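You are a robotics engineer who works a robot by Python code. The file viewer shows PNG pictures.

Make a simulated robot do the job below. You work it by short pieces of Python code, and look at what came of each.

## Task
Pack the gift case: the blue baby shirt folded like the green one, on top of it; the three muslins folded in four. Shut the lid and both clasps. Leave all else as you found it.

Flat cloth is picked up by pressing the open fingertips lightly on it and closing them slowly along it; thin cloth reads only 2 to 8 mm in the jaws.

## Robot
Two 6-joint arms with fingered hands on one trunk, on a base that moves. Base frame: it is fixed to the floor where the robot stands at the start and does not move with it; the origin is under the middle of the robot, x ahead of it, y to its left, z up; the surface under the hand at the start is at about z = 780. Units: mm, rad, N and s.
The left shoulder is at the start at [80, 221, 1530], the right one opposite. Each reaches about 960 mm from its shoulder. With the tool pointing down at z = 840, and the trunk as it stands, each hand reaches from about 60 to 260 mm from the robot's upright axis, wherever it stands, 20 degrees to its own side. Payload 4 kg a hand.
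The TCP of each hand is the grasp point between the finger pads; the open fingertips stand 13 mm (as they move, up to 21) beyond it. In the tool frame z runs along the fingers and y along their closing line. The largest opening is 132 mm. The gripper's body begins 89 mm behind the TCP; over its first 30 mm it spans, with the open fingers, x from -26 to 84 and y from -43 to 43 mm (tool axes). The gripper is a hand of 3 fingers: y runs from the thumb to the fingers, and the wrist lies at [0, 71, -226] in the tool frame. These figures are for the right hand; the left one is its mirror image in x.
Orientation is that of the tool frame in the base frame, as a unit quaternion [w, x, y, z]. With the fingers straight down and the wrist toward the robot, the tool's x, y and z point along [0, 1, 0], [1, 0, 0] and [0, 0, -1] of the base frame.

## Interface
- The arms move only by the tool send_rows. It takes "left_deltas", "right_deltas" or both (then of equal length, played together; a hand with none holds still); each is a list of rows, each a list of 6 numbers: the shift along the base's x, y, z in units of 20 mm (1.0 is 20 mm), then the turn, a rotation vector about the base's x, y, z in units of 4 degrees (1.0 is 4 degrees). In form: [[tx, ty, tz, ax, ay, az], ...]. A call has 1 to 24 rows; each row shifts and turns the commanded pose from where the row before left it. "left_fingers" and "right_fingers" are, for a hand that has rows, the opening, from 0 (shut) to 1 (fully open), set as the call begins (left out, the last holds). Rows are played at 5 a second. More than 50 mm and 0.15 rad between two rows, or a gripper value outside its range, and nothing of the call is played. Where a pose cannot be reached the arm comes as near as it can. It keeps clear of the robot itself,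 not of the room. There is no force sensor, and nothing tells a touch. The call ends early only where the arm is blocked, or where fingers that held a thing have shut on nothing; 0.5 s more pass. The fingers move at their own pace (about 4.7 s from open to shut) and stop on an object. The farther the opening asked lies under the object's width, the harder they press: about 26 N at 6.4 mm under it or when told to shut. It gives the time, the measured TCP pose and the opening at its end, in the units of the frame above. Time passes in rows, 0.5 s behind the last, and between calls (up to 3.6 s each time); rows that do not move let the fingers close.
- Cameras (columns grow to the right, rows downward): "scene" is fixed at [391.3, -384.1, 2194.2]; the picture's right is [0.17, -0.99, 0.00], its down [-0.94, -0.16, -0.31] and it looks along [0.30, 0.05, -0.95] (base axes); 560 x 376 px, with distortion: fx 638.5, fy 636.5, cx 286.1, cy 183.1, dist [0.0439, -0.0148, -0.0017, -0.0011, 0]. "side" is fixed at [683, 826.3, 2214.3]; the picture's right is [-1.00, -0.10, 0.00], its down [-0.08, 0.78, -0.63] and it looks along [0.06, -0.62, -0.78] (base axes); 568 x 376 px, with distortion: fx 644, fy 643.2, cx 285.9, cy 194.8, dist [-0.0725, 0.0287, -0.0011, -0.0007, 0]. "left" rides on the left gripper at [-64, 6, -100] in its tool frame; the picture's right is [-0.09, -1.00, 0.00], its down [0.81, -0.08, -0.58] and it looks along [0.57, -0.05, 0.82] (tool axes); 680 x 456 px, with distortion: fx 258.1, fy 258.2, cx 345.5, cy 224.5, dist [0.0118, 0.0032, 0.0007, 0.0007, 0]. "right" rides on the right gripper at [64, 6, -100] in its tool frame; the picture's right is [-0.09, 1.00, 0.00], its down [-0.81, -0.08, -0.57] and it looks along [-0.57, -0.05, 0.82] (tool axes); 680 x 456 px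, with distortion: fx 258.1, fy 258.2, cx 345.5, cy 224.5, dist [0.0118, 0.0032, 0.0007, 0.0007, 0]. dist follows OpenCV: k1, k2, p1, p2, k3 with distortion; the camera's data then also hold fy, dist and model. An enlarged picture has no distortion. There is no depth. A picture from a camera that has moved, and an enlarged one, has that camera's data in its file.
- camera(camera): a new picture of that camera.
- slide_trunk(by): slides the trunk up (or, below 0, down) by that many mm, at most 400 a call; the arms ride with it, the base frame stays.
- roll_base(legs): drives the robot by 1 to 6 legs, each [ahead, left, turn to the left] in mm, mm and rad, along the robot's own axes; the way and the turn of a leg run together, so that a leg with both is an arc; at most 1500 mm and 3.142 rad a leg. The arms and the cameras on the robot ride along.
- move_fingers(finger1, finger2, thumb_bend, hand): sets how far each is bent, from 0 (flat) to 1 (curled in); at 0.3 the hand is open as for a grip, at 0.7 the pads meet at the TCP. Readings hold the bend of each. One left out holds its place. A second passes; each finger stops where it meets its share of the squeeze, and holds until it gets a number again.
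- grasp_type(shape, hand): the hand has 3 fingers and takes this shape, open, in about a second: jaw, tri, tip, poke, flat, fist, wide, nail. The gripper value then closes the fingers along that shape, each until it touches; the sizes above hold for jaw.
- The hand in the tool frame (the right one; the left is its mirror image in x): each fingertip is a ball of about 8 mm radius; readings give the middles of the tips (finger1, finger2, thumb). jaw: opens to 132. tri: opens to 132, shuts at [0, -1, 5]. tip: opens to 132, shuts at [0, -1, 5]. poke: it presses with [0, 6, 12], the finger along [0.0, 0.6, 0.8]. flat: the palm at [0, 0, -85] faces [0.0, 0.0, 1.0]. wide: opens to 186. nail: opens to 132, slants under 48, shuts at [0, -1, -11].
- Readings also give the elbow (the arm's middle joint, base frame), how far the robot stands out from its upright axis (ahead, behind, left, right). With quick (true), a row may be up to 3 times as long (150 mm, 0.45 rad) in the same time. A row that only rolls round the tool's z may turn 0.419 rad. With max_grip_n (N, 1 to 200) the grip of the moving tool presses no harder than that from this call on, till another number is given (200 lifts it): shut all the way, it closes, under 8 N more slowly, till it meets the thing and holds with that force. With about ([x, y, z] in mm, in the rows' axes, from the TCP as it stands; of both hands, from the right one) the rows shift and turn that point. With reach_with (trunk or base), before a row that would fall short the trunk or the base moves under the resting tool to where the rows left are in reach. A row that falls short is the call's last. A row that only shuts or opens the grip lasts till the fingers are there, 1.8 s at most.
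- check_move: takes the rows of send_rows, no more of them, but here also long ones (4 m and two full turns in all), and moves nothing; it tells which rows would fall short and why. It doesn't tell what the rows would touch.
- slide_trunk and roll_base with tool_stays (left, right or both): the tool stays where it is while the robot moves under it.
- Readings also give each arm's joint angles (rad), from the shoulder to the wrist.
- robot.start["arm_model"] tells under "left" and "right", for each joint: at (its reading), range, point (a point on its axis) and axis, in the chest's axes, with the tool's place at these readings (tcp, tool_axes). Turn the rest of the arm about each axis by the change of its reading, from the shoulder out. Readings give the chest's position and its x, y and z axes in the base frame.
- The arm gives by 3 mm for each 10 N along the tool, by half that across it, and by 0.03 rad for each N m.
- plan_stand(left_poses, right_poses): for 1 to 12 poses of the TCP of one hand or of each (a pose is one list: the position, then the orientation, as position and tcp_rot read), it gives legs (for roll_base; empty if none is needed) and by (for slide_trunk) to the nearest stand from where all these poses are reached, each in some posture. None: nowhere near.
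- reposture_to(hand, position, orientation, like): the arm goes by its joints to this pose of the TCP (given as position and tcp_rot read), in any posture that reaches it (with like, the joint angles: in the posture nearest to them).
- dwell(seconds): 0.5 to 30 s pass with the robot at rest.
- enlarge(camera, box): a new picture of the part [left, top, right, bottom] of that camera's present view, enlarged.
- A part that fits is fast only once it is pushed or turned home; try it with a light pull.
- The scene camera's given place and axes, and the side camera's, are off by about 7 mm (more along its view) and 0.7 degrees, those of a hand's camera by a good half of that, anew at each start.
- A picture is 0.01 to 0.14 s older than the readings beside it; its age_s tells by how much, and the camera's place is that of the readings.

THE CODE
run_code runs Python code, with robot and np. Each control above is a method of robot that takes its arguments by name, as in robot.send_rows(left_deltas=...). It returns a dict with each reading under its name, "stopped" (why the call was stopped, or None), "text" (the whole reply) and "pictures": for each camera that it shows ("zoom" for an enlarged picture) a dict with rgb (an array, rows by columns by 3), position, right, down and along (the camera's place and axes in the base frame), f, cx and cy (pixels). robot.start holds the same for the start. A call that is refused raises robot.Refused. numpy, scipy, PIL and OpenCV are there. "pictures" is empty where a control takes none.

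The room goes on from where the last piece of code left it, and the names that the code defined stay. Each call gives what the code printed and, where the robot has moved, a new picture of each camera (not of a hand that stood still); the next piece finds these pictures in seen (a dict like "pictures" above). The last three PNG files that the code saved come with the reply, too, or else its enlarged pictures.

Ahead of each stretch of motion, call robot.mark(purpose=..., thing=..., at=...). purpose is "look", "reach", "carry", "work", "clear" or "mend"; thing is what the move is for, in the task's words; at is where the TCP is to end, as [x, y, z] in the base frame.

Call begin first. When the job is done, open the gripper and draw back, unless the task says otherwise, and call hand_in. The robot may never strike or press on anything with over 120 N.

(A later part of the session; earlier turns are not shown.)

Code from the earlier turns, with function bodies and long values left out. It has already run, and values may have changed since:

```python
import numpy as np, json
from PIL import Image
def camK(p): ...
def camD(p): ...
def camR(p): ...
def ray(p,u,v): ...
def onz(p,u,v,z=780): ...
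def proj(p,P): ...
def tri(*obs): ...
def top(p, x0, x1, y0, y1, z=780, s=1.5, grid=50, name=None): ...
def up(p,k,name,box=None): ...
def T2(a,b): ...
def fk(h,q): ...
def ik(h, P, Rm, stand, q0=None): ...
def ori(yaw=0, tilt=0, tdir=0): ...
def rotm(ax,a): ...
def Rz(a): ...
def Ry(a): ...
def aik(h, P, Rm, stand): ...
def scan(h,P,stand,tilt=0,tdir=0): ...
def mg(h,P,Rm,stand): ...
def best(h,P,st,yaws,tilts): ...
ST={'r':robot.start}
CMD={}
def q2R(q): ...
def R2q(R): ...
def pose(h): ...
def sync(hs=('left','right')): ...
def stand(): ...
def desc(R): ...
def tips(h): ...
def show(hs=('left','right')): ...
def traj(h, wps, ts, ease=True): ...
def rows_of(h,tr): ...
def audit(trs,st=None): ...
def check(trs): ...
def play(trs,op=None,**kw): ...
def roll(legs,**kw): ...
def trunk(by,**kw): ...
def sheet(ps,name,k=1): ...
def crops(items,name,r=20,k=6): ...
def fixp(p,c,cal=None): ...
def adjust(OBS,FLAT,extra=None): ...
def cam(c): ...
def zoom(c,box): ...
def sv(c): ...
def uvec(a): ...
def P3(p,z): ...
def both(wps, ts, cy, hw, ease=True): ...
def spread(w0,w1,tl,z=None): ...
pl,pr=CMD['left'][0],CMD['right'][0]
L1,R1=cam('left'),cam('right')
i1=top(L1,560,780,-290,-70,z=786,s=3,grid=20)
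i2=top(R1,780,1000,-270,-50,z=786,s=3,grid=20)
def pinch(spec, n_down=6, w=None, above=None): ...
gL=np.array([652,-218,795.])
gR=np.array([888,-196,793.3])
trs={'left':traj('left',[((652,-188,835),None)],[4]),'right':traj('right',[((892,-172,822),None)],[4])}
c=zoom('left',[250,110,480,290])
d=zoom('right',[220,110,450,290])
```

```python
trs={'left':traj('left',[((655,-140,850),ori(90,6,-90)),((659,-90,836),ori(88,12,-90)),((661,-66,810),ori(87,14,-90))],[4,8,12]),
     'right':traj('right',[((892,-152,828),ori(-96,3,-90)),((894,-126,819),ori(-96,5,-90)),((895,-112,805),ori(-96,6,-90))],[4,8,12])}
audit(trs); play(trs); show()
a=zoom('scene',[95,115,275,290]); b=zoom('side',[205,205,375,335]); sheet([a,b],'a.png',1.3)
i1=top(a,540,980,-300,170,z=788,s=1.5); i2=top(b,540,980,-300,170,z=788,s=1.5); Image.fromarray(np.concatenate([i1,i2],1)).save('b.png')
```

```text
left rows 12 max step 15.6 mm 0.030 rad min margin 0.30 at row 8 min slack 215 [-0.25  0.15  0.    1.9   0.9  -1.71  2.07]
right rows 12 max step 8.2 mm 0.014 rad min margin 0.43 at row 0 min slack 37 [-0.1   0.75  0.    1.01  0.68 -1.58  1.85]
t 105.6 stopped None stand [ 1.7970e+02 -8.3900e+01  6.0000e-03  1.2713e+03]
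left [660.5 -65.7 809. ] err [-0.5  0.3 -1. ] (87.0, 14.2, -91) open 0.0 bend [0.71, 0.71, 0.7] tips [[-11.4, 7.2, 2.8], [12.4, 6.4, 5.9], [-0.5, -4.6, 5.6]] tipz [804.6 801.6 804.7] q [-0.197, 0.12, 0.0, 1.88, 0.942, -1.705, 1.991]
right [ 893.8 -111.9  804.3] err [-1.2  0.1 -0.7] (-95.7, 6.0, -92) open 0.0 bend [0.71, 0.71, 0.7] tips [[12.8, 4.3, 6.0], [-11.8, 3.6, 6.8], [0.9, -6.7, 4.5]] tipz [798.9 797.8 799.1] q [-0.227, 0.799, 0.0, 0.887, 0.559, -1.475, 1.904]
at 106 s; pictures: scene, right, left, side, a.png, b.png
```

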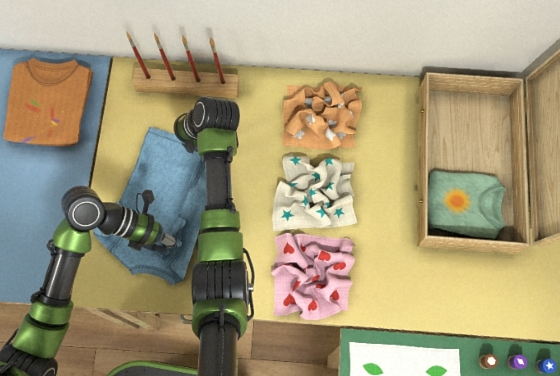

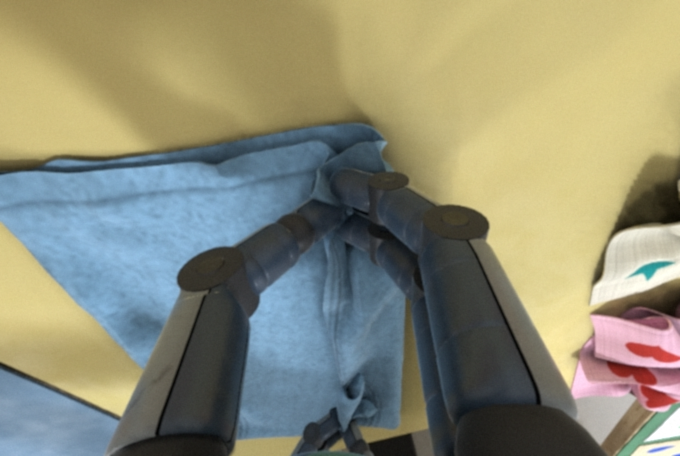

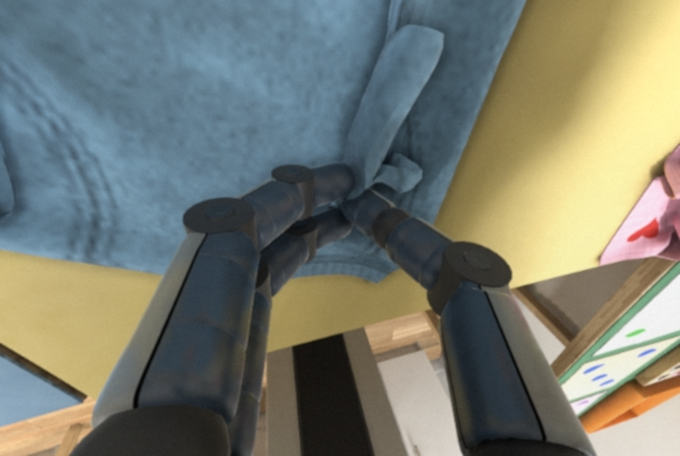

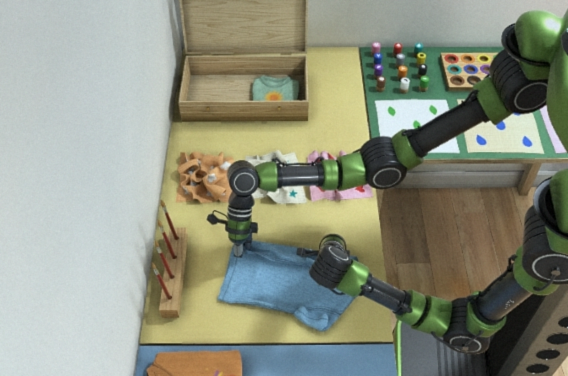

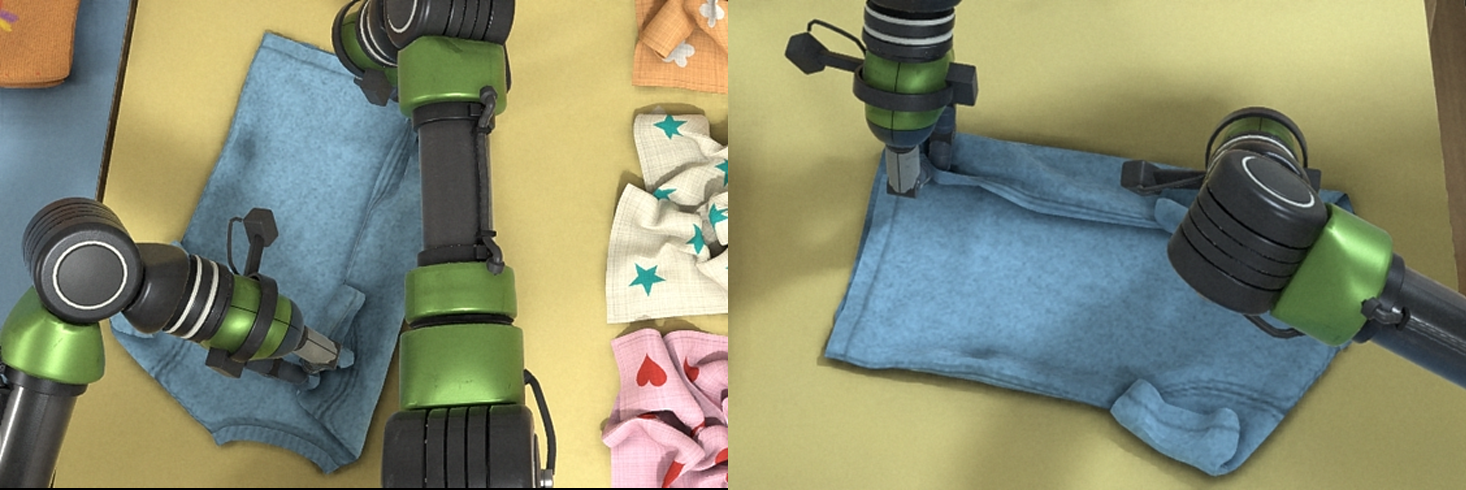

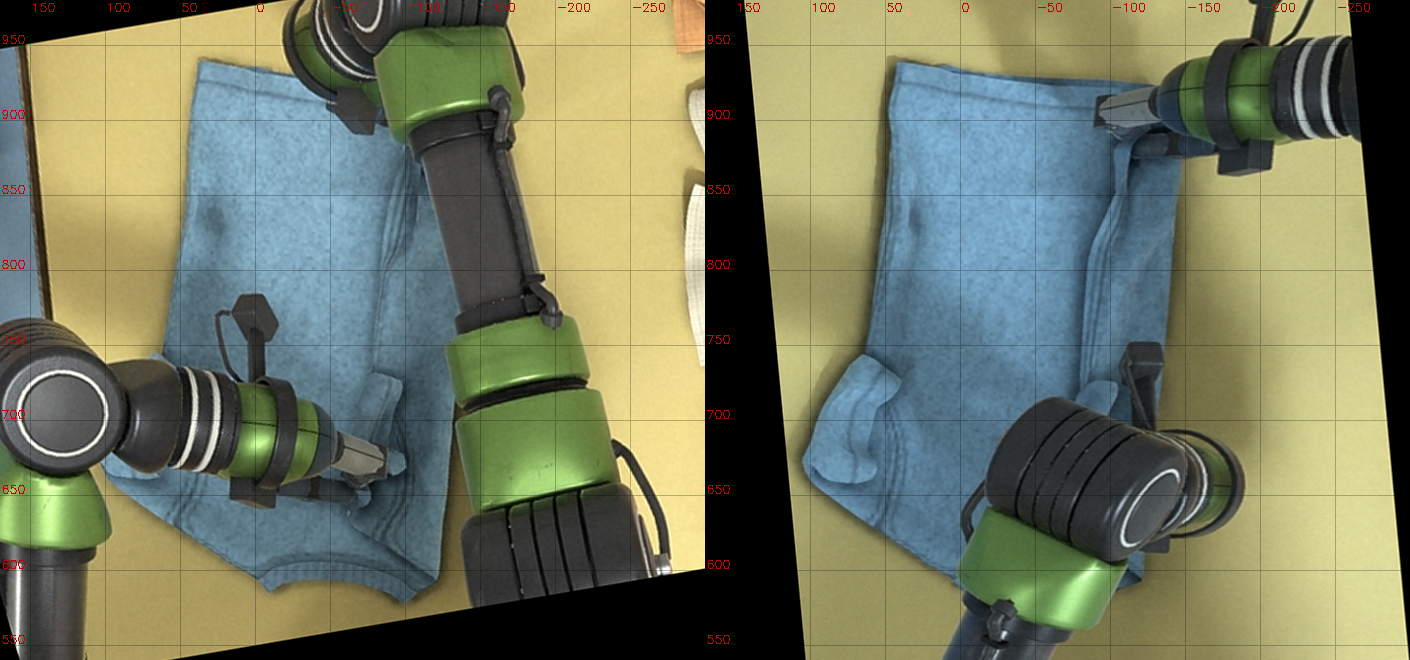

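```python
robot.mark(purpose='clear',thing='blue baby shirt',at=[895,-60,850])
pl,pr=CMD['left'][0],CMD['right'][0]
trs={'left':traj('left',[(pl+[1,10,0],ori(87,8,-90)),(pl+[3,50,0],ori(87,0)),(pl+[5,75,40],ori(90))],[4,9,13],ease=False),
     'right':traj('right',[(pr+[1,10,-1],ori(-96,3,-90)),(pr+[3,48,-2],ori(-98,0)),(pr+[-8,55,40],ori(-98))],[4,9,13],ease=False)}
audit(trs); play(trs,op={'left':28,'right':34}); show()
a=zoom('scene',[95,115,275,290]); b=zoom('side',[205,205,375,335]); sheet([a,b],'a.png',1.3)
```

```text
left rows 13 max step 15.5 mm 0.028 rad min margin 0.07 at row 12 min slack 234 [-0.15  0.19  0.    1.99  0.75 -1.94  2.08]
right rows 13 max step 15.7 mm 0.013 rad min margin 0.55 at row 12 min slack 28 [-0.27  0.8   0.    0.96  0.63 -1.46  2.02]
t 108.7 stopped None stand [ 1.7970e+02 -8.3900e+01  6.0000e-03  1.2713e+03]
left [665.7  10.1 849.4] err [-0.3  1.1 -0.6] (90.0, 0.3, -135) open 29.8 bend [0.61, 0.62, 0.61] tips [[-12.7, 22.7, 5.1], [12.5, 21.4, 5.0], [0.6, -22.8, 4.2]] tipz [844.2 844.4 845.3] q [-0.14, 0.183, 0.0, 2.004, 0.759, -1.951, 2.084]
right [885.7 -57.4 844. ] err [-1.3 -0.4 -1. ] (-97.9, 0.3, -121) open 35.2 bend [0.6, 0.6, 0.59] tips [[12.3, 25.5, 5.5], [-12.4, 25.0, 5.0], [0.4, -26.4, 3.7]] tipz [838.6 839.1 840.2] q [-0.279, 0.796, 0.0, 0.991, 0.627, -1.477, 2.033]
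at 109 s; pictures: scene, right, left, side, a.png
```

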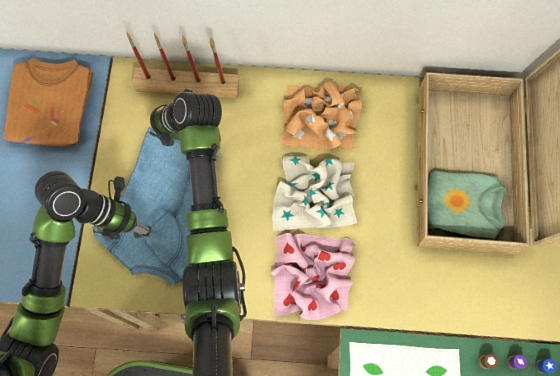

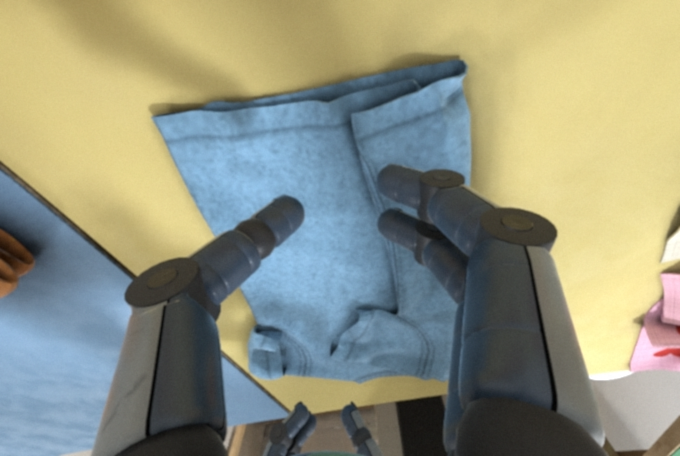

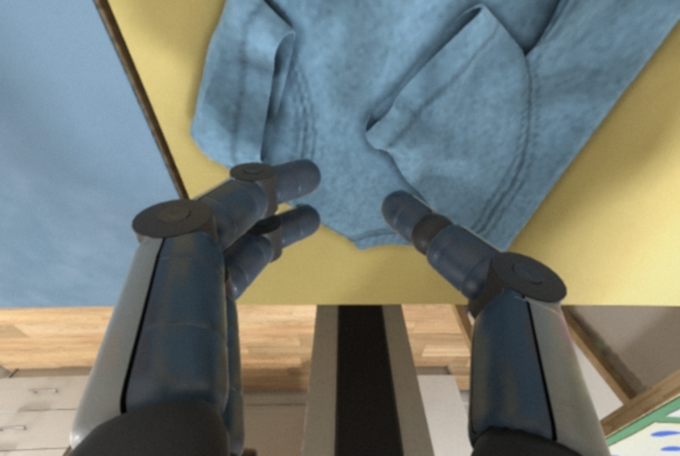

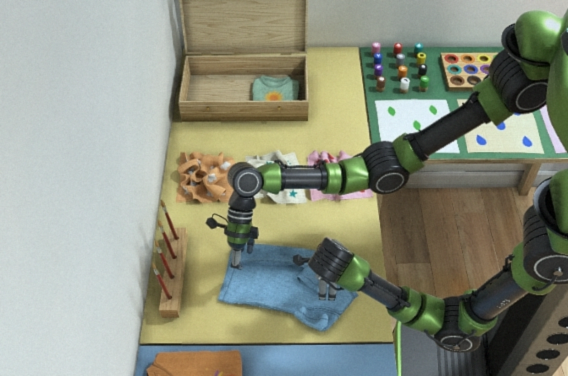

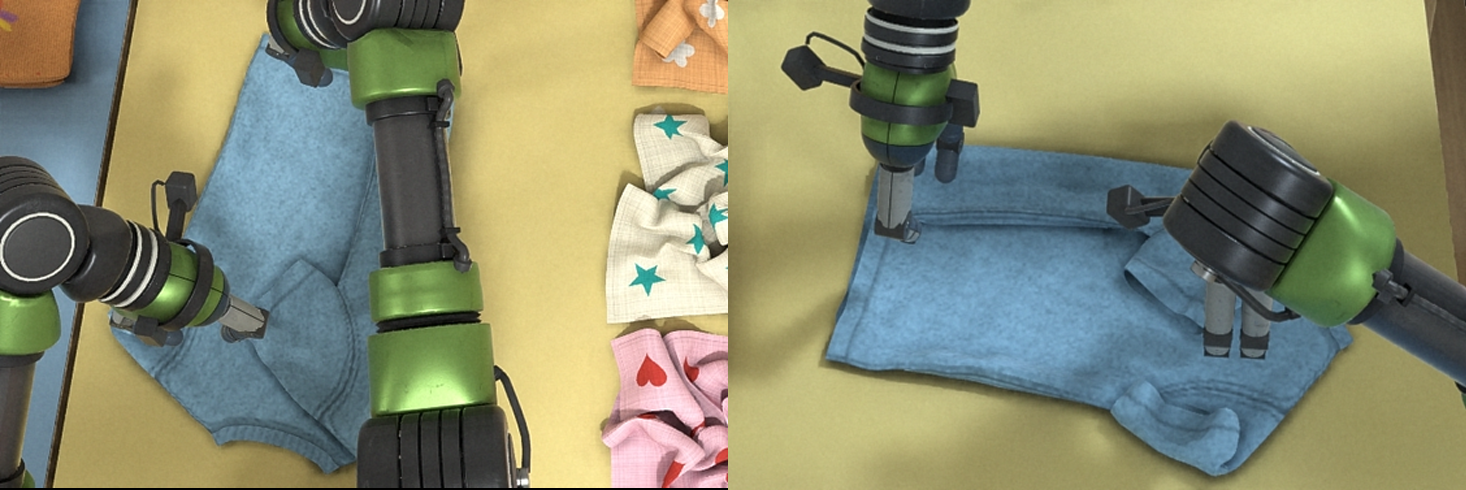

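```python
L1,R1=cam('left'),cam('right')
i1=top(L1,560,780,-80,140,z=790,s=3,grid=20); i2=top(R1,760,980,-160,60,z=785,s=3,grid=20); Image.fromarray(np.concatenate([i1,i2],1)).save('b.png')
i1=top(a,540,980,-200,170,z=786,s=1.7); i2=top(b,540,980,-200,170,z=786,s=1.7); Image.fromarray(np.concatenate([i1,i2],1)).save('a.png')
trs={'left':traj('left',[((740,105,865),ori(98)),((860,85,855),ori(96)),((912,42,840),ori(88))],[6,12,19]),
     'right':traj('right',[((800,-110,860),ori(-100)),((685,-40,855),ori(-102)),((680,98,842),ori(-104))],[6,12,19])}
audit(trs); check(trs)
```

```text
left rows 19 max step 27.7 mm 0.025 rad min margin 0.01 at row 3 min slack 34 [ 0.04  0.28  0.    1.9   0.79 -2.    2.02]
right rows 19 max step 29.4 mm 0.006 rad min margin 0.30 at row 7 min slack 59 [-0.27  0.42  0.    1.68  0.62 -1.71  2.24]
left hand would fall short: row 18 (row 18: the arm would meet the other arm; short by 7.0 mm and 0.017 rad; another posture of the arm reaches the last pose; with reach_with the robot looks for a place from which the rows are in reach)
right hand would fall short: row 18 (row 18: the arm would meet the other arm; short by 20.0 mm and 0.0 rad; no clear posture reaches the last pose from here; it does with the base 71.0 mm ahead and 71.0 to the left; with reach_with the robot looks for a place from which the rows are in reach)
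left fingertips at the last pose, as now bent (base frame): [[924.0,
at 109 s; pictures: scene, side, b.png, a.png
```

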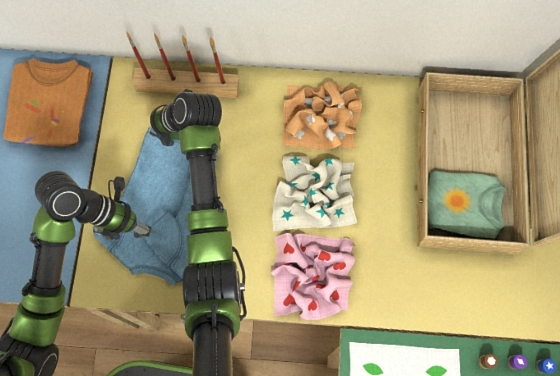

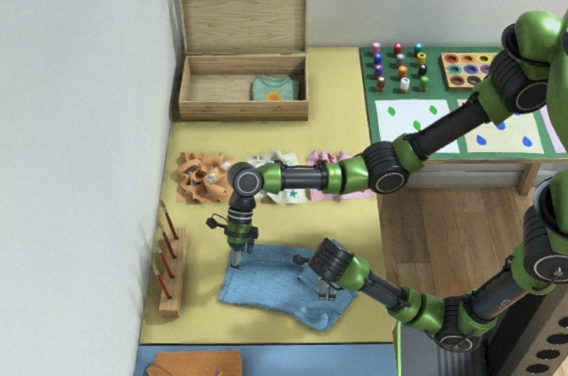

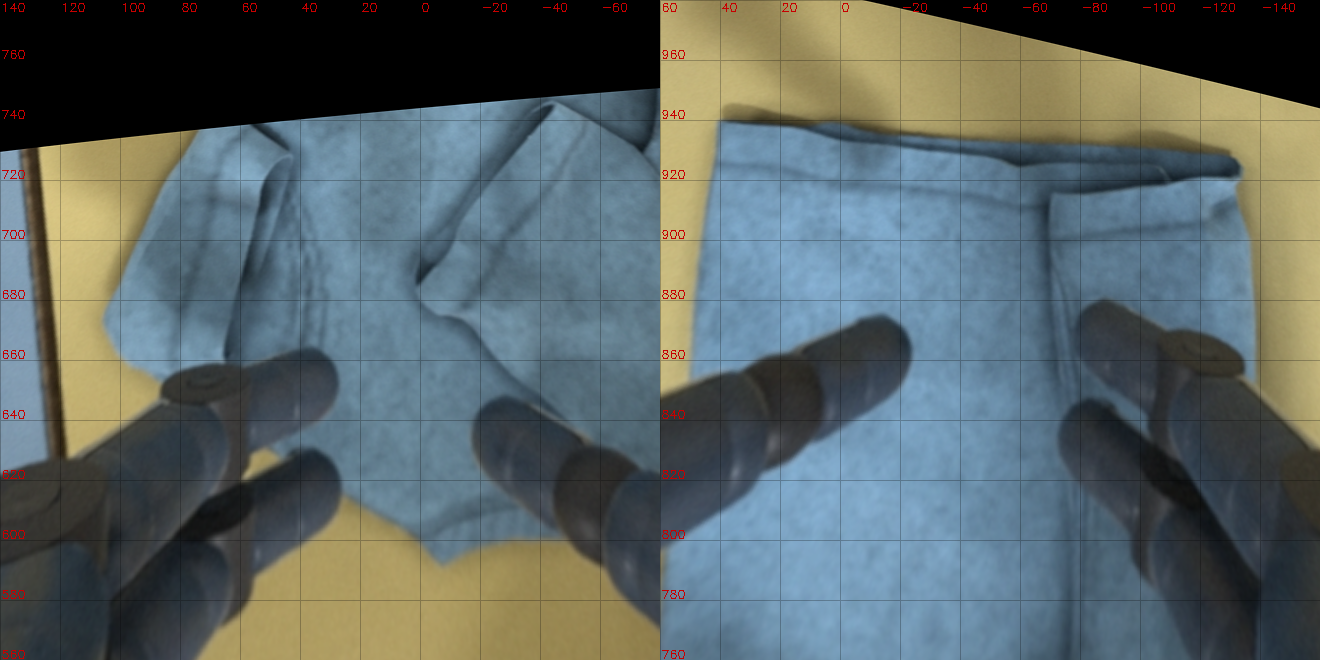

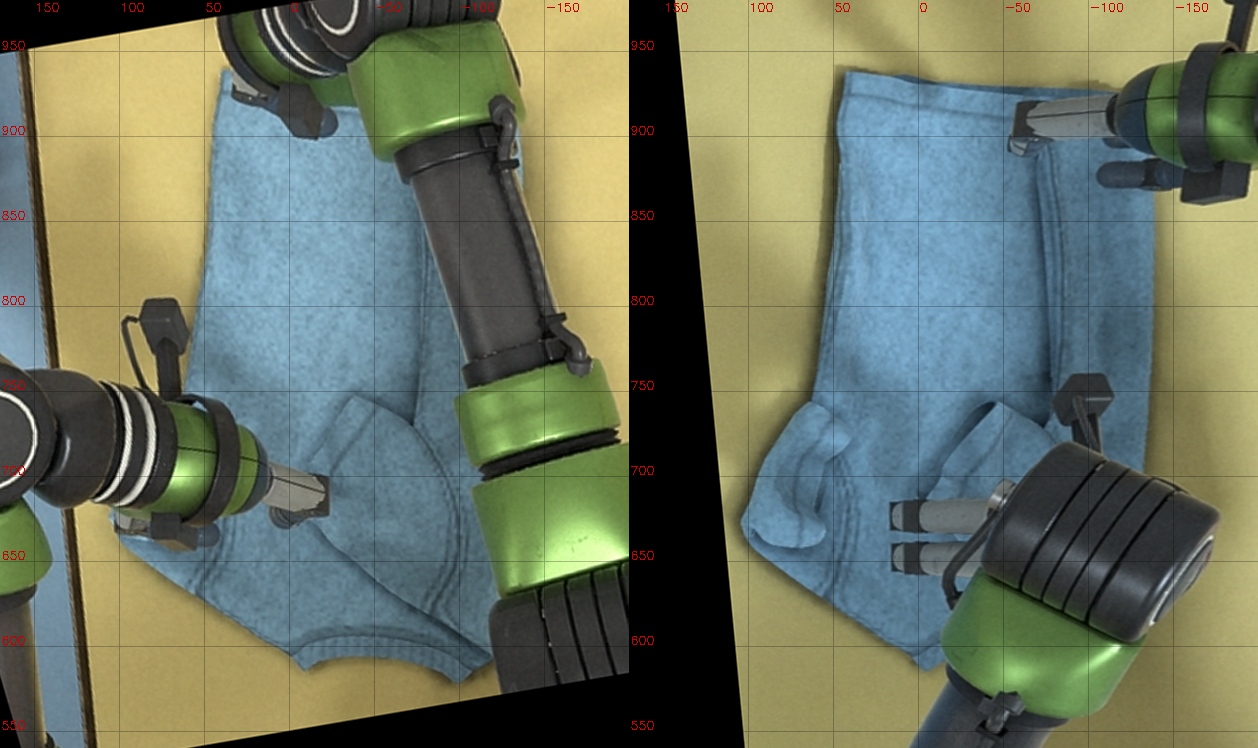

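```python
for st in [(180,-14,0,1271),(180,-14,0,1241),(190,-14,0.09,1271),(190,-30,0.09,1271),(190,-84,0.09,1271),(190,-84,0.2,1271)]:
    print(st,'far',mg('right',(912,44,794),ori(-100),st),mg('right',(912,10,830),ori(-100),st),'near',mg('left',(680,100,796),ori(95),st),mg('left',(680,30,858),ori(95),st),mg('left',(670,-70,810),ori(92),st))
```

```text
(180, -14, 0, 1271) far  0.37/   3  0.66/  25 near  0.20/ 237  0.17/ 255  0.38/ 208
(180, -14, 0, 1241) far  0.56/  13  0.59/  33 near  0.14/ 252  0.10/ 266  0.31/ 221
(190, -14, 0.09, 1271) far  0.71/  32  0.57/  54 near  0.22/ 228  0.18/ 244  0.39/ 197
(190, -30, 0.09, 1271) far  0.73/  27  0.59/  49 near  0.19/ 229  0.16/ 248  0.37/ 203
(190, -84, 0.09, 1271) far  0.48/   8  0.69/  33 near  0.12/ 229  0.09/ 256  0.30/ 221
(190, -84, 0.2, 1271) far  0.76/  32  0.61/  57 near  0.14/ 207  0.11/ 232  0.31/ 198
at 109 s; pictures: none, as the robot has not moved
```

```python
robot.mark(purpose='reach',thing='blue baby shirt',at=[914,41,794])
roll([[10,53,0.085]]); show()
gL=np.array([681,98,795.]); gR=np.array([914,41,793.6])
trs={'left':traj('left',[(gL+[0,0,30],ori(90))],[5]),'right':traj('right',[(gR+[0,0,30],ori(-96))],[5])}
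audit(trs); check(trs)
```

```text
t 110.5 stopped None stand [ 1.8980e+02 -2.8400e+01  9.4000e-02  1.2713e+03]
left [663.2 104.6 849.4] err [0. 0. 0.] (95.0, 0.3, -114) open 29.8 bend [0.61, 0.62, 0.61] tips [[-12.7, 22.7, 5.1], [12.5, 21.4, 5.0], [0.6, -22.8, 4.2]] tipz [844.2 844.3 845.3] q [-0.14, 0.183, 0.0, 2.004, 0.759, -1.95, 2.084]
right [888.6  56.7 844.7] err [0. 0. 0.] (-93.0, 0.2, -136) open 35.2 bend [0.6, 0.6, 0.59] tips [[12.3, 25.5, 5.5], [-12.4, 25.0, 5.0], [0.4, -26.4, 3.7]] tipz [839.2 839.8 840.9] q [-0.279, 0.798, 0.0, 0.988, 0.627, -1.477, 2.033]
left rows 5 max step 7.7 mm 0.022 rad min margin 0.07 at row 0 min slack 235 [-0.15  0.19  0.    1.98  0.76 -1.93  2.07]
right rows 5 max step 9.1 mm 0.013 rad min margin 0.54 at row 0 min slack 33 [-0.27  0.8   0.    0.97  0.63 -1.46  2.02]
every row is in reach
left fingertips at the last pose, as now bent (base frame): [[693.0, 122.0, 820.0], [669.0, 121.0, 820.0], [681.0, 76.0, 821.0]]
right fingertips at the last pose, as now bent (base frame): [[924.0, 15.0, 819.0], [900.0, 18.0, 819.0], [917.0, 67.0, 820.0]]
at 111 s; pictures: scene, right, left, side
```

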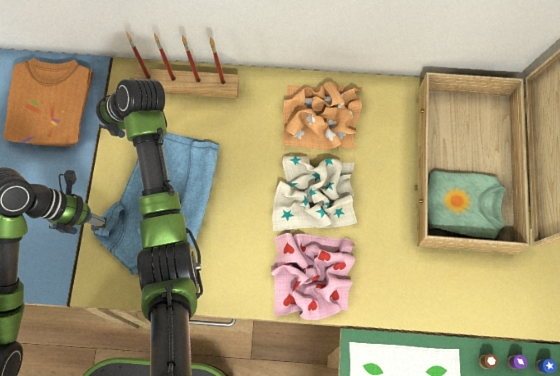

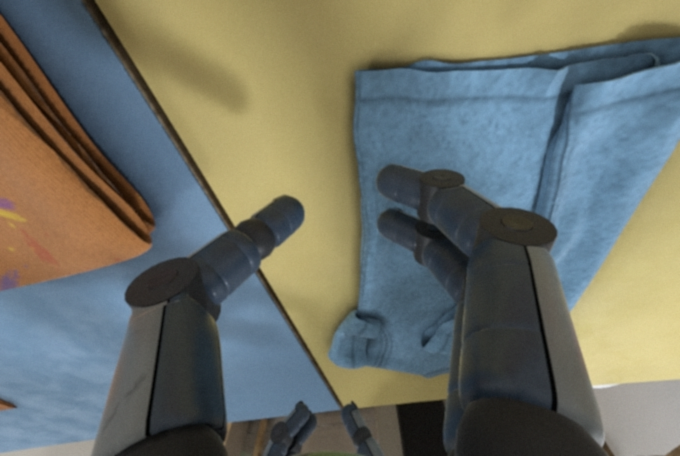

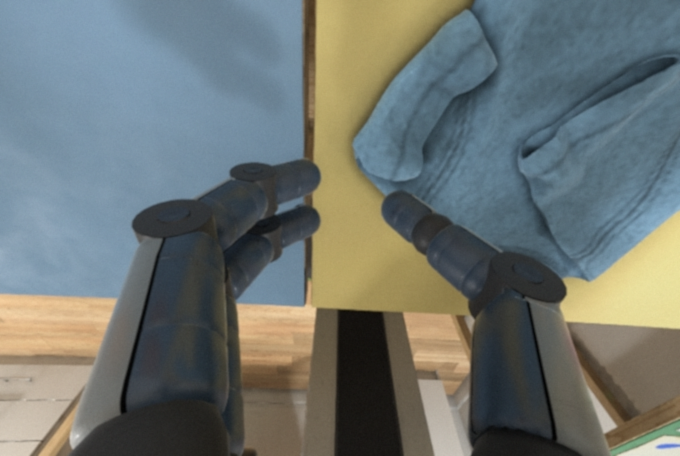

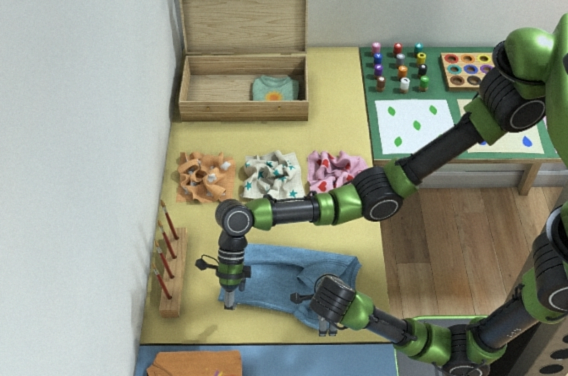

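```python
print(onz(sv('right'),355,110,784),onz(sv('right'),357,71,784),onz(sv('left'),353,147,788),onz(sv('left'),375,110,788))
gL=np.array([681,99,794.8]); gR=np.array([914,44,793.3])
pinch({'left':(gL,ori(88,3,-90),np.array([0,-12,0.])),'right':(gR,ori(-96,4,-90),np.array([-1,-12,0.]))},8,w={'left':30,'right':28})
robot.mark(purpose='work',thing='blue baby shirt',at=[909,-30,805])
trs={'left':traj('left',[((680,72,835),ori(90))],[4]),'right':traj('right',[((915,22,820),ori(-96))],[4])}
play(trs); show()
c=zoom('left',[250,110,480,290]); d=zoom('right',[220,110,450,290]); sheet([c,d],'b.png')
```

```text
[920.63664023  43.53250841 784.        ] [939.48505798  40.14695908 784.        ] [671.68946634 103.03917875 788.        ] [695.10705213  94.78064561 788.        ]
left rows 8 max step 12.3 mm 0.030 rad min margin 0.08 at row 0 min slack 217 [-0.15  0.18  0.    1.97  0.76 -1.93  2.06]
right rows 8 max step 13.5 mm 0.020 rad min margin 0.55 at row 0 min slack 19 [-0.27  0.8   0.    0.95  0.63 -1.46  2.01]
t 112.7 stopped None stand [ 1.8980e+02 -2.8400e+01  9.4000e-02  1.2714e+03]
left [680.8  99.3 796.1] err [-0.2  0.3  1.3] (88.2, 2.9, -86) open 29.4 bend [0.61, 0.61, 0.61] tips [[-12.7, 22.7, 5.1], [12.9, 23.2, 4.7], [0.6, -22.8, 4.2]] tipz [789.9 790.2 793. ] q [-0.126, 0.183, 0.0, 1.82, 0.794, -1.878, 1.871]
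right [914.3  45.4 795.8] err [0.3 1.4 2.5] (-96.1, 3.7, -91) open 27.2 bend [0.62, 0.62, 0.62] tips [[12.4, 21.8, 4.8], [-11.7, 20.9, 5.1], [0.2, -22.4, 3.9]] tipz [792.5 792.  790.5] q [-0.271, 0.899, 0.0, 0.663, 0.579, -1.286, 1.95]
t 115.0 stopped None stand [ 1.8980e+02 -2.8400e+01  9.4000e-02  1.2713e+03]
left [681.2  87.3 796.5] err [0.2 0.3 1.7] (88.1, 3.1, -85) open 0.0 bend [0.72, 0.71, 0.69] tips [[-11.6, 2.7, 5.5], [12.4, 5.3, 5.0], [-0.1, -8.9, 4.0]] tipz [790.9 791.1 793. ] q [-0.152, 0.185, 0.0, 1.82, 0.792, -1.861, 1.888]
right [913.7  32.4 795.6] err [0.7 0.4 2.3] (-96.2, 3.9, -90) open 0.0 bend [0.72, 0.72, 0.7] tips [[12.2, 0.6, 5.5], [-11.4, 2.7, 5.2], [0.1, -6.5, 3.6]] tipz [790.2 790.5 791.6] q [-0.253, 0.871, 0.0, 0.719, 0.576, -1.319, 1.951]
t 116.5 stopped None stand [ 1.8980e+02 -2.8400e+01  9.4000e-02  1.2713e+03]
left [679.9  71.9 835.1] err [-0.1 -0.1  0.1] (90.1, 0.2, -45) open 0.0 bend [0.72, 0.71, 0.69] tips [[-11.6, 2.7, 5.5], [12.4, 5.3, 5.0], [-0.1, -8.9, 4.0]] tipz [829.6 830.1 831.1] q [-0.215, 0.225, 0.0, 1.901, 0.744, -1.909, 2.03]
right [914.8  21.9 820. ] err [-0.2 -0.1  0. ] (-96.1, 0.3, -138) open 0.0 bend [0.73, 0.72, 0.7] tips [[12.2, 0.6, 5.5], [-11.4, 2.7, 5.2], [0.1, -6.5, 3.6]] tipz [814.5 814.9 816.4] q [-0.216, 0.831, 0.0, 0.853, 0.635, -1.401, 1.969]
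at 116 s; pictures: scene, right, left, side, b.png
```

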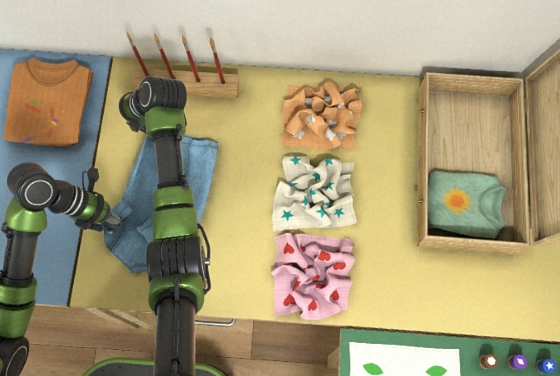

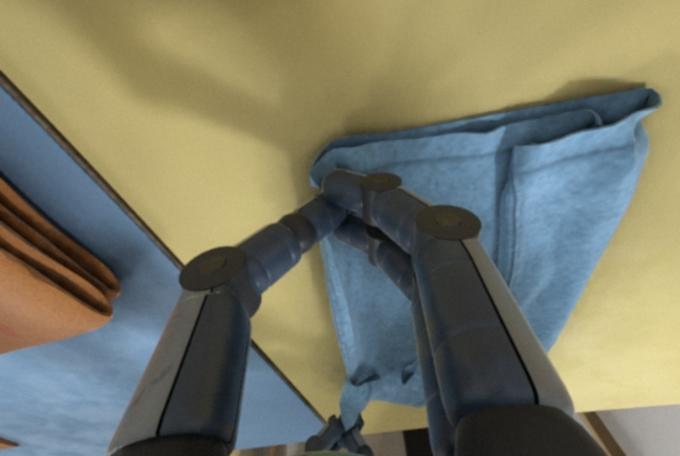

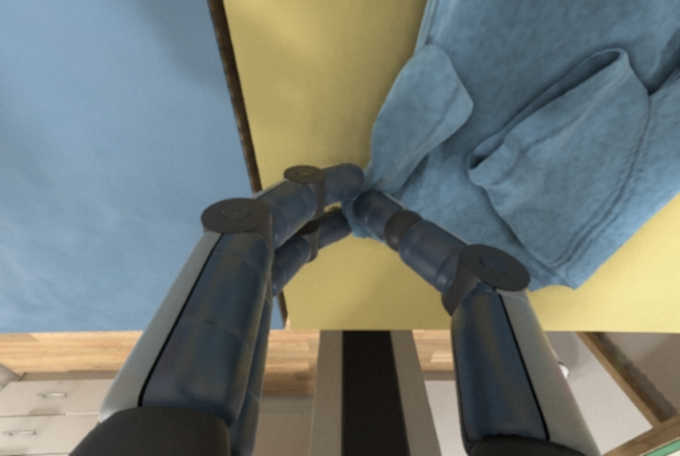

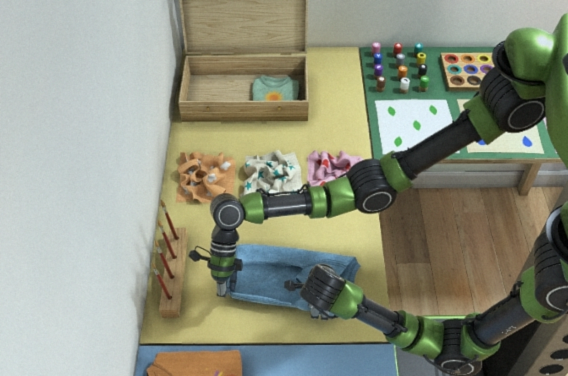

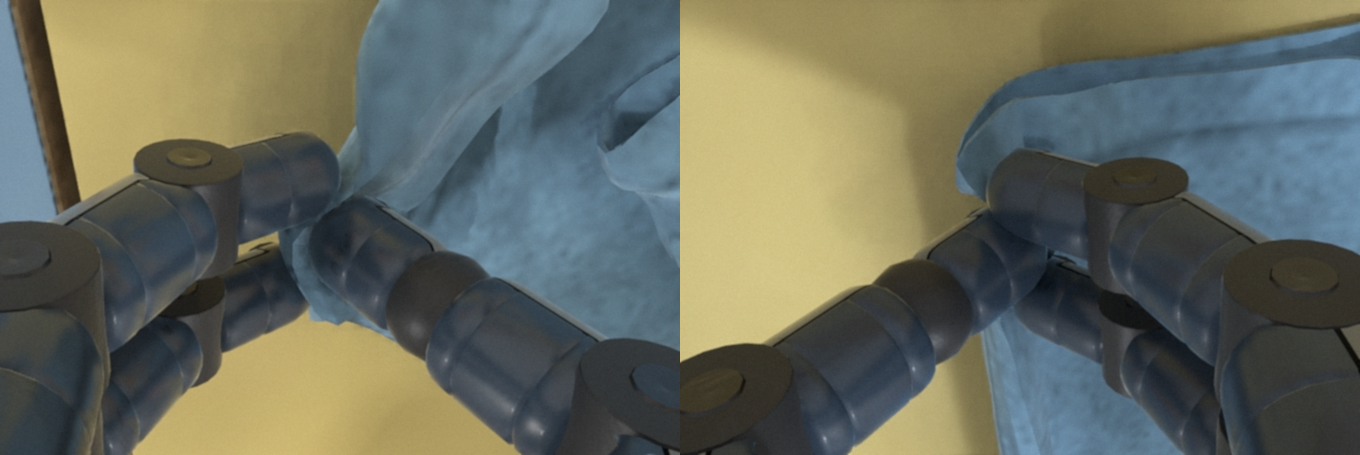

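```python
trs={'left':traj('left',[((677,25,852),ori(90,3,90)),((673,-22,838),ori(90,5,90)),((671,-44,814),ori(90,6,90))],[4,8,12]),
     'right':traj('right',[((914,2,826),ori(-96,3,90)),((912,-22,818),ori(-96,6,90)),((910,-34,805),ori(-96,8,90))],[4,8,12])}
audit(trs); r=check(trs)
if 'every row is in reach' in r['text']:
    play(trs); show()
    a=zoom('scene',[95,115,275,290]); b=zoom('side',[205,205,375,335]); sheet([a,b],'a.png',1.3)
    i1=top(a,540,980,-200,170,z=788,s=1.7); i2=top(b,540,980,-200,170,z=788,s=1.7); Image.fromarray(np.concatenate([i1,i2],1)).save('b.png')
```

```text
left rows 12 max step 14.8 mm 0.014 rad min margin 0.10 at row 1 min slack 204 [-0.28  0.25  0.    1.9   0.71 -1.9   2.08]
right rows 12 max step 7.6 mm 0.014 rad min margin 0.54 at row 8 min slack 38 [-0.1   0.73  0.    0.98  0.78 -1.46  1.88]
every row is in reach
left fingertips at the last pose, as now bent (base frame): [[683.0, -40.0, 808.0], [659.0, -38.0, 809.0], [671.0, -52.0, 809.0]]
right fingertips at the last pose, as now bent (base frame): [[922.0, -35.0, 800.0], [898.0, -35.0, 800.0], [911.0, -27.0, 802.0]]
t 119.3 stopped None stand [ 1.8980e+02 -2.8400e+01  9.4000e-02  1.2713e+03]
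left [671.4 -43.5 813.8] err [ 0.4  0.5 -0.2] (90.1, 6.2, 89) open 0.0 bend [0.72, 0.71, 0.69] tips [[-11.6, 2.7, 5.5], [12.4, 5.3, 5.0], [-0.1, -8.9, 4.0]] tipz [808.6 809.4 808.9] q [-0.524, 0.284, 0.0, 1.77, 0.538, -1.749, 2.182]
right [910.  -34.1 805.4] err [ 0.  -0.1  0.4] (-96.1, 7.8, 92) open 0.0 bend [0.73, 0.72, 0.7] tips [[12.2, 0.6, 5.5], [-11.4, 2.7, 5.2], [0.1, -6.5, 3.6]] tipz [799.6 800.1 802.7] q [-0.086, 0.726, 0.0, 0.972, 0.801, -1.459, 1.868]
at 119 s; pictures: scene, right, left, side, a.png, b.png
```

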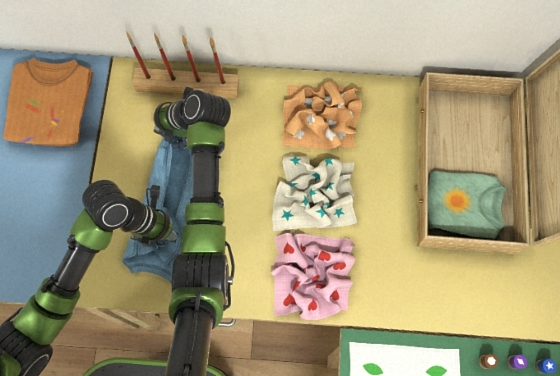

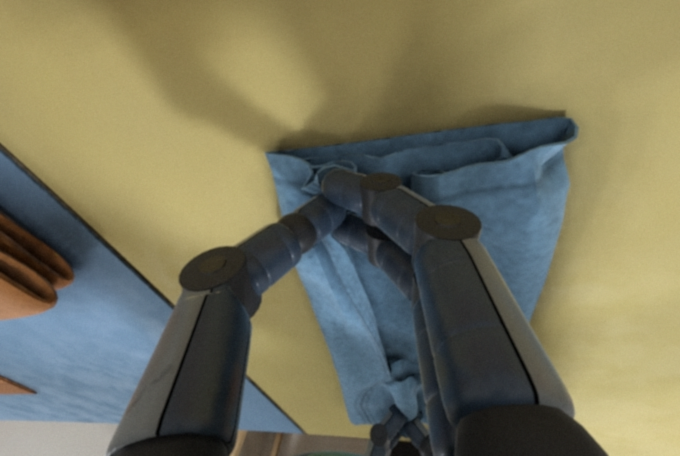

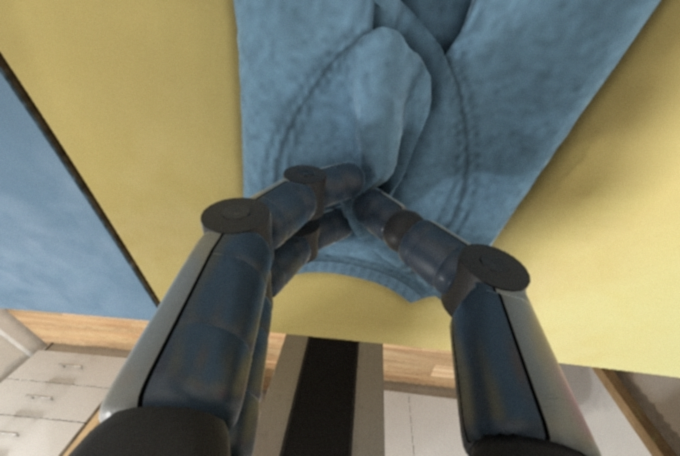

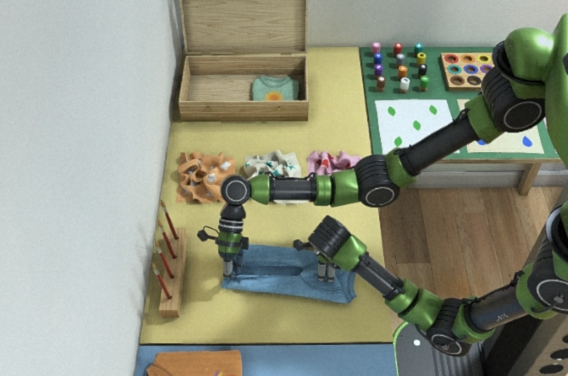

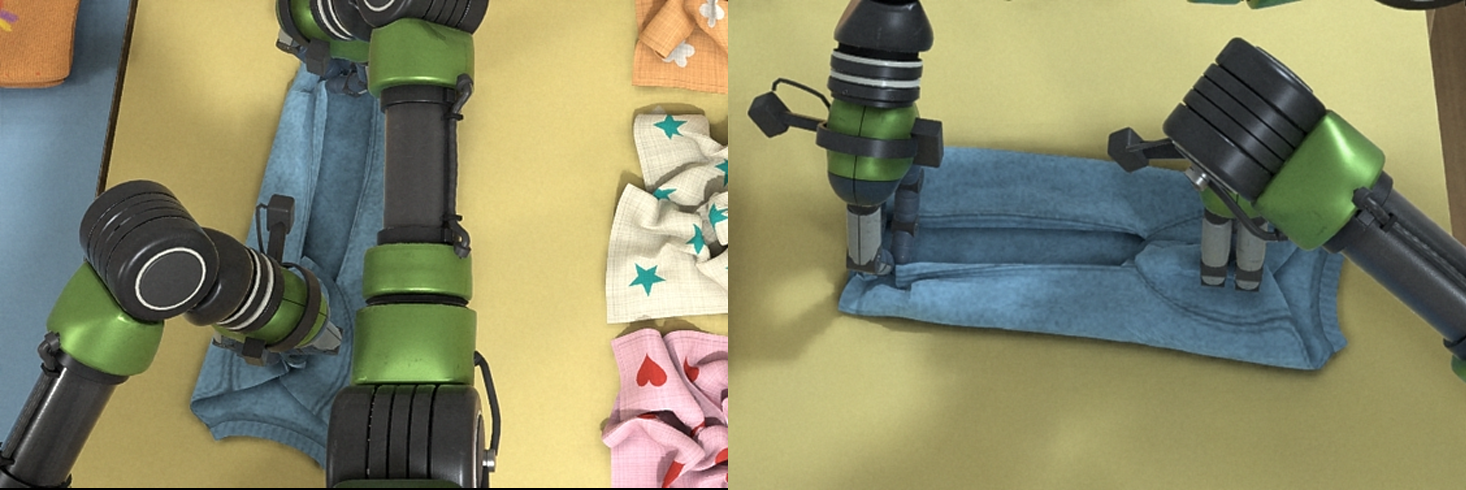

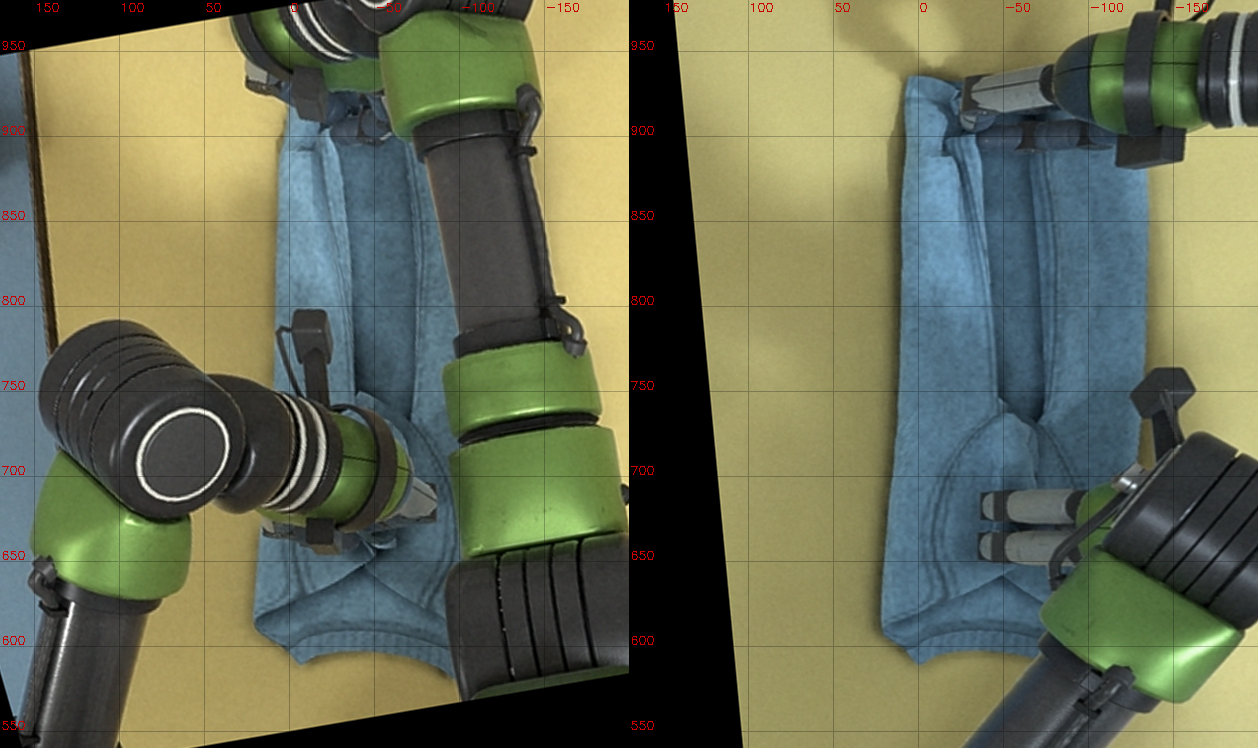

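```python
robot.mark(purpose='clear',thing='blue baby shirt',at=[860,-110,880])
pl,pr=CMD['left'][0],CMD['right'][0]
trs={'left':traj('left',[(pl+[0,-9,0],ori(90,4,90)),(pl+[-2,-24,4],ori(92,2,90)),(pl+[-8,-15,40],ori(100)),((640,10,875),ori(125))],[4,7,11,17],ease=False),
     'right':traj('right',[(pr+[0,-8,0],ori(-96,4,90)),(pr+[-2,-32,1],ori(-96,0)),(pr+[-12,-50,40],ori(-94,4)),((850,-170,900),ori(-85,15))],[4,7,11,17],ease=False)}
audit(trs); r=check(trs)
if 'every row is in reach' in r['text']:
    play(trs,op={'left':34,'right':34}); show()
    a=zoom('scene',[95,115,275,290]); b=zoom('side',[205,205,375,335]); sheet([a,b],'a.png',1.3)
    i1=top(a,540,980,-200,100,z=788,s=2); i2=top(b,540,980,-200,100,z=788,s=2); Image.fromarray(np.concatenate([i1,i2],1)).save('b.png')
```

```text
left rows 17 max step 17.2 mm 0.073 rad min margin 0.28 at row 0 min slack 203 [-0.53  0.29  0.    1.76  0.55 -1.73  2.18]
right rows 17 max step 24.0 mm 0.041 rad min margin 0.12 at row 16 min slack 51 [ 0.09  0.47  0.    1.71  0.74 -1.89  1.73]
every row is in reach
left fingertips at the last pose, as now bent (base frame): [[648.0, 20.0, 869.0], [627.0, 8.0, 870.0], [645.0, 3.0, 871.0]]
right fingertips at the last pose, as now bent (base frame): [[863.0, -170.0, 898.0], [840.0, -174.0, 892.0], [850.0, -164.0, 896.0]]
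t 123.2 stopped None stand [ 1.8980e+02 -2.8400e+01  9.4000e-02  1.2713e+03]
left [640.1   9.8 874.8] err [ 0.1 -0.2 -0.2] (125.0, 0.2, 108) open 34.6 bend [0.6, 0.59, 0.59] tips [[-12.0, 25.3, 4.6], [11.9, 25.9, 5.0], [0.3, -26.0, 4.4]] tipz [870.3 869.9 870.3] q [-0.443, 0.14, 0.0, 2.15, 0.377, -1.679, 2.693]
right [ 849.3 -169.8  900. ] err [-0.7  0.2  0. ] (-85.0, 15.3, 0) open 33.9 bend [0.6, 0.59, 0.6] tips [[12.0, 25.0, 4.6], [-12.3, 25.7, 5.3], [0.0, -25.6, 3.8]] tipz [899.3 892.2 895.8] q [0.084, 0.469, 0.0, 1.716, 0.74, -1.885, 1.742]
at 123 s; pictures: scene, right, left, side, a.png, b.png
```

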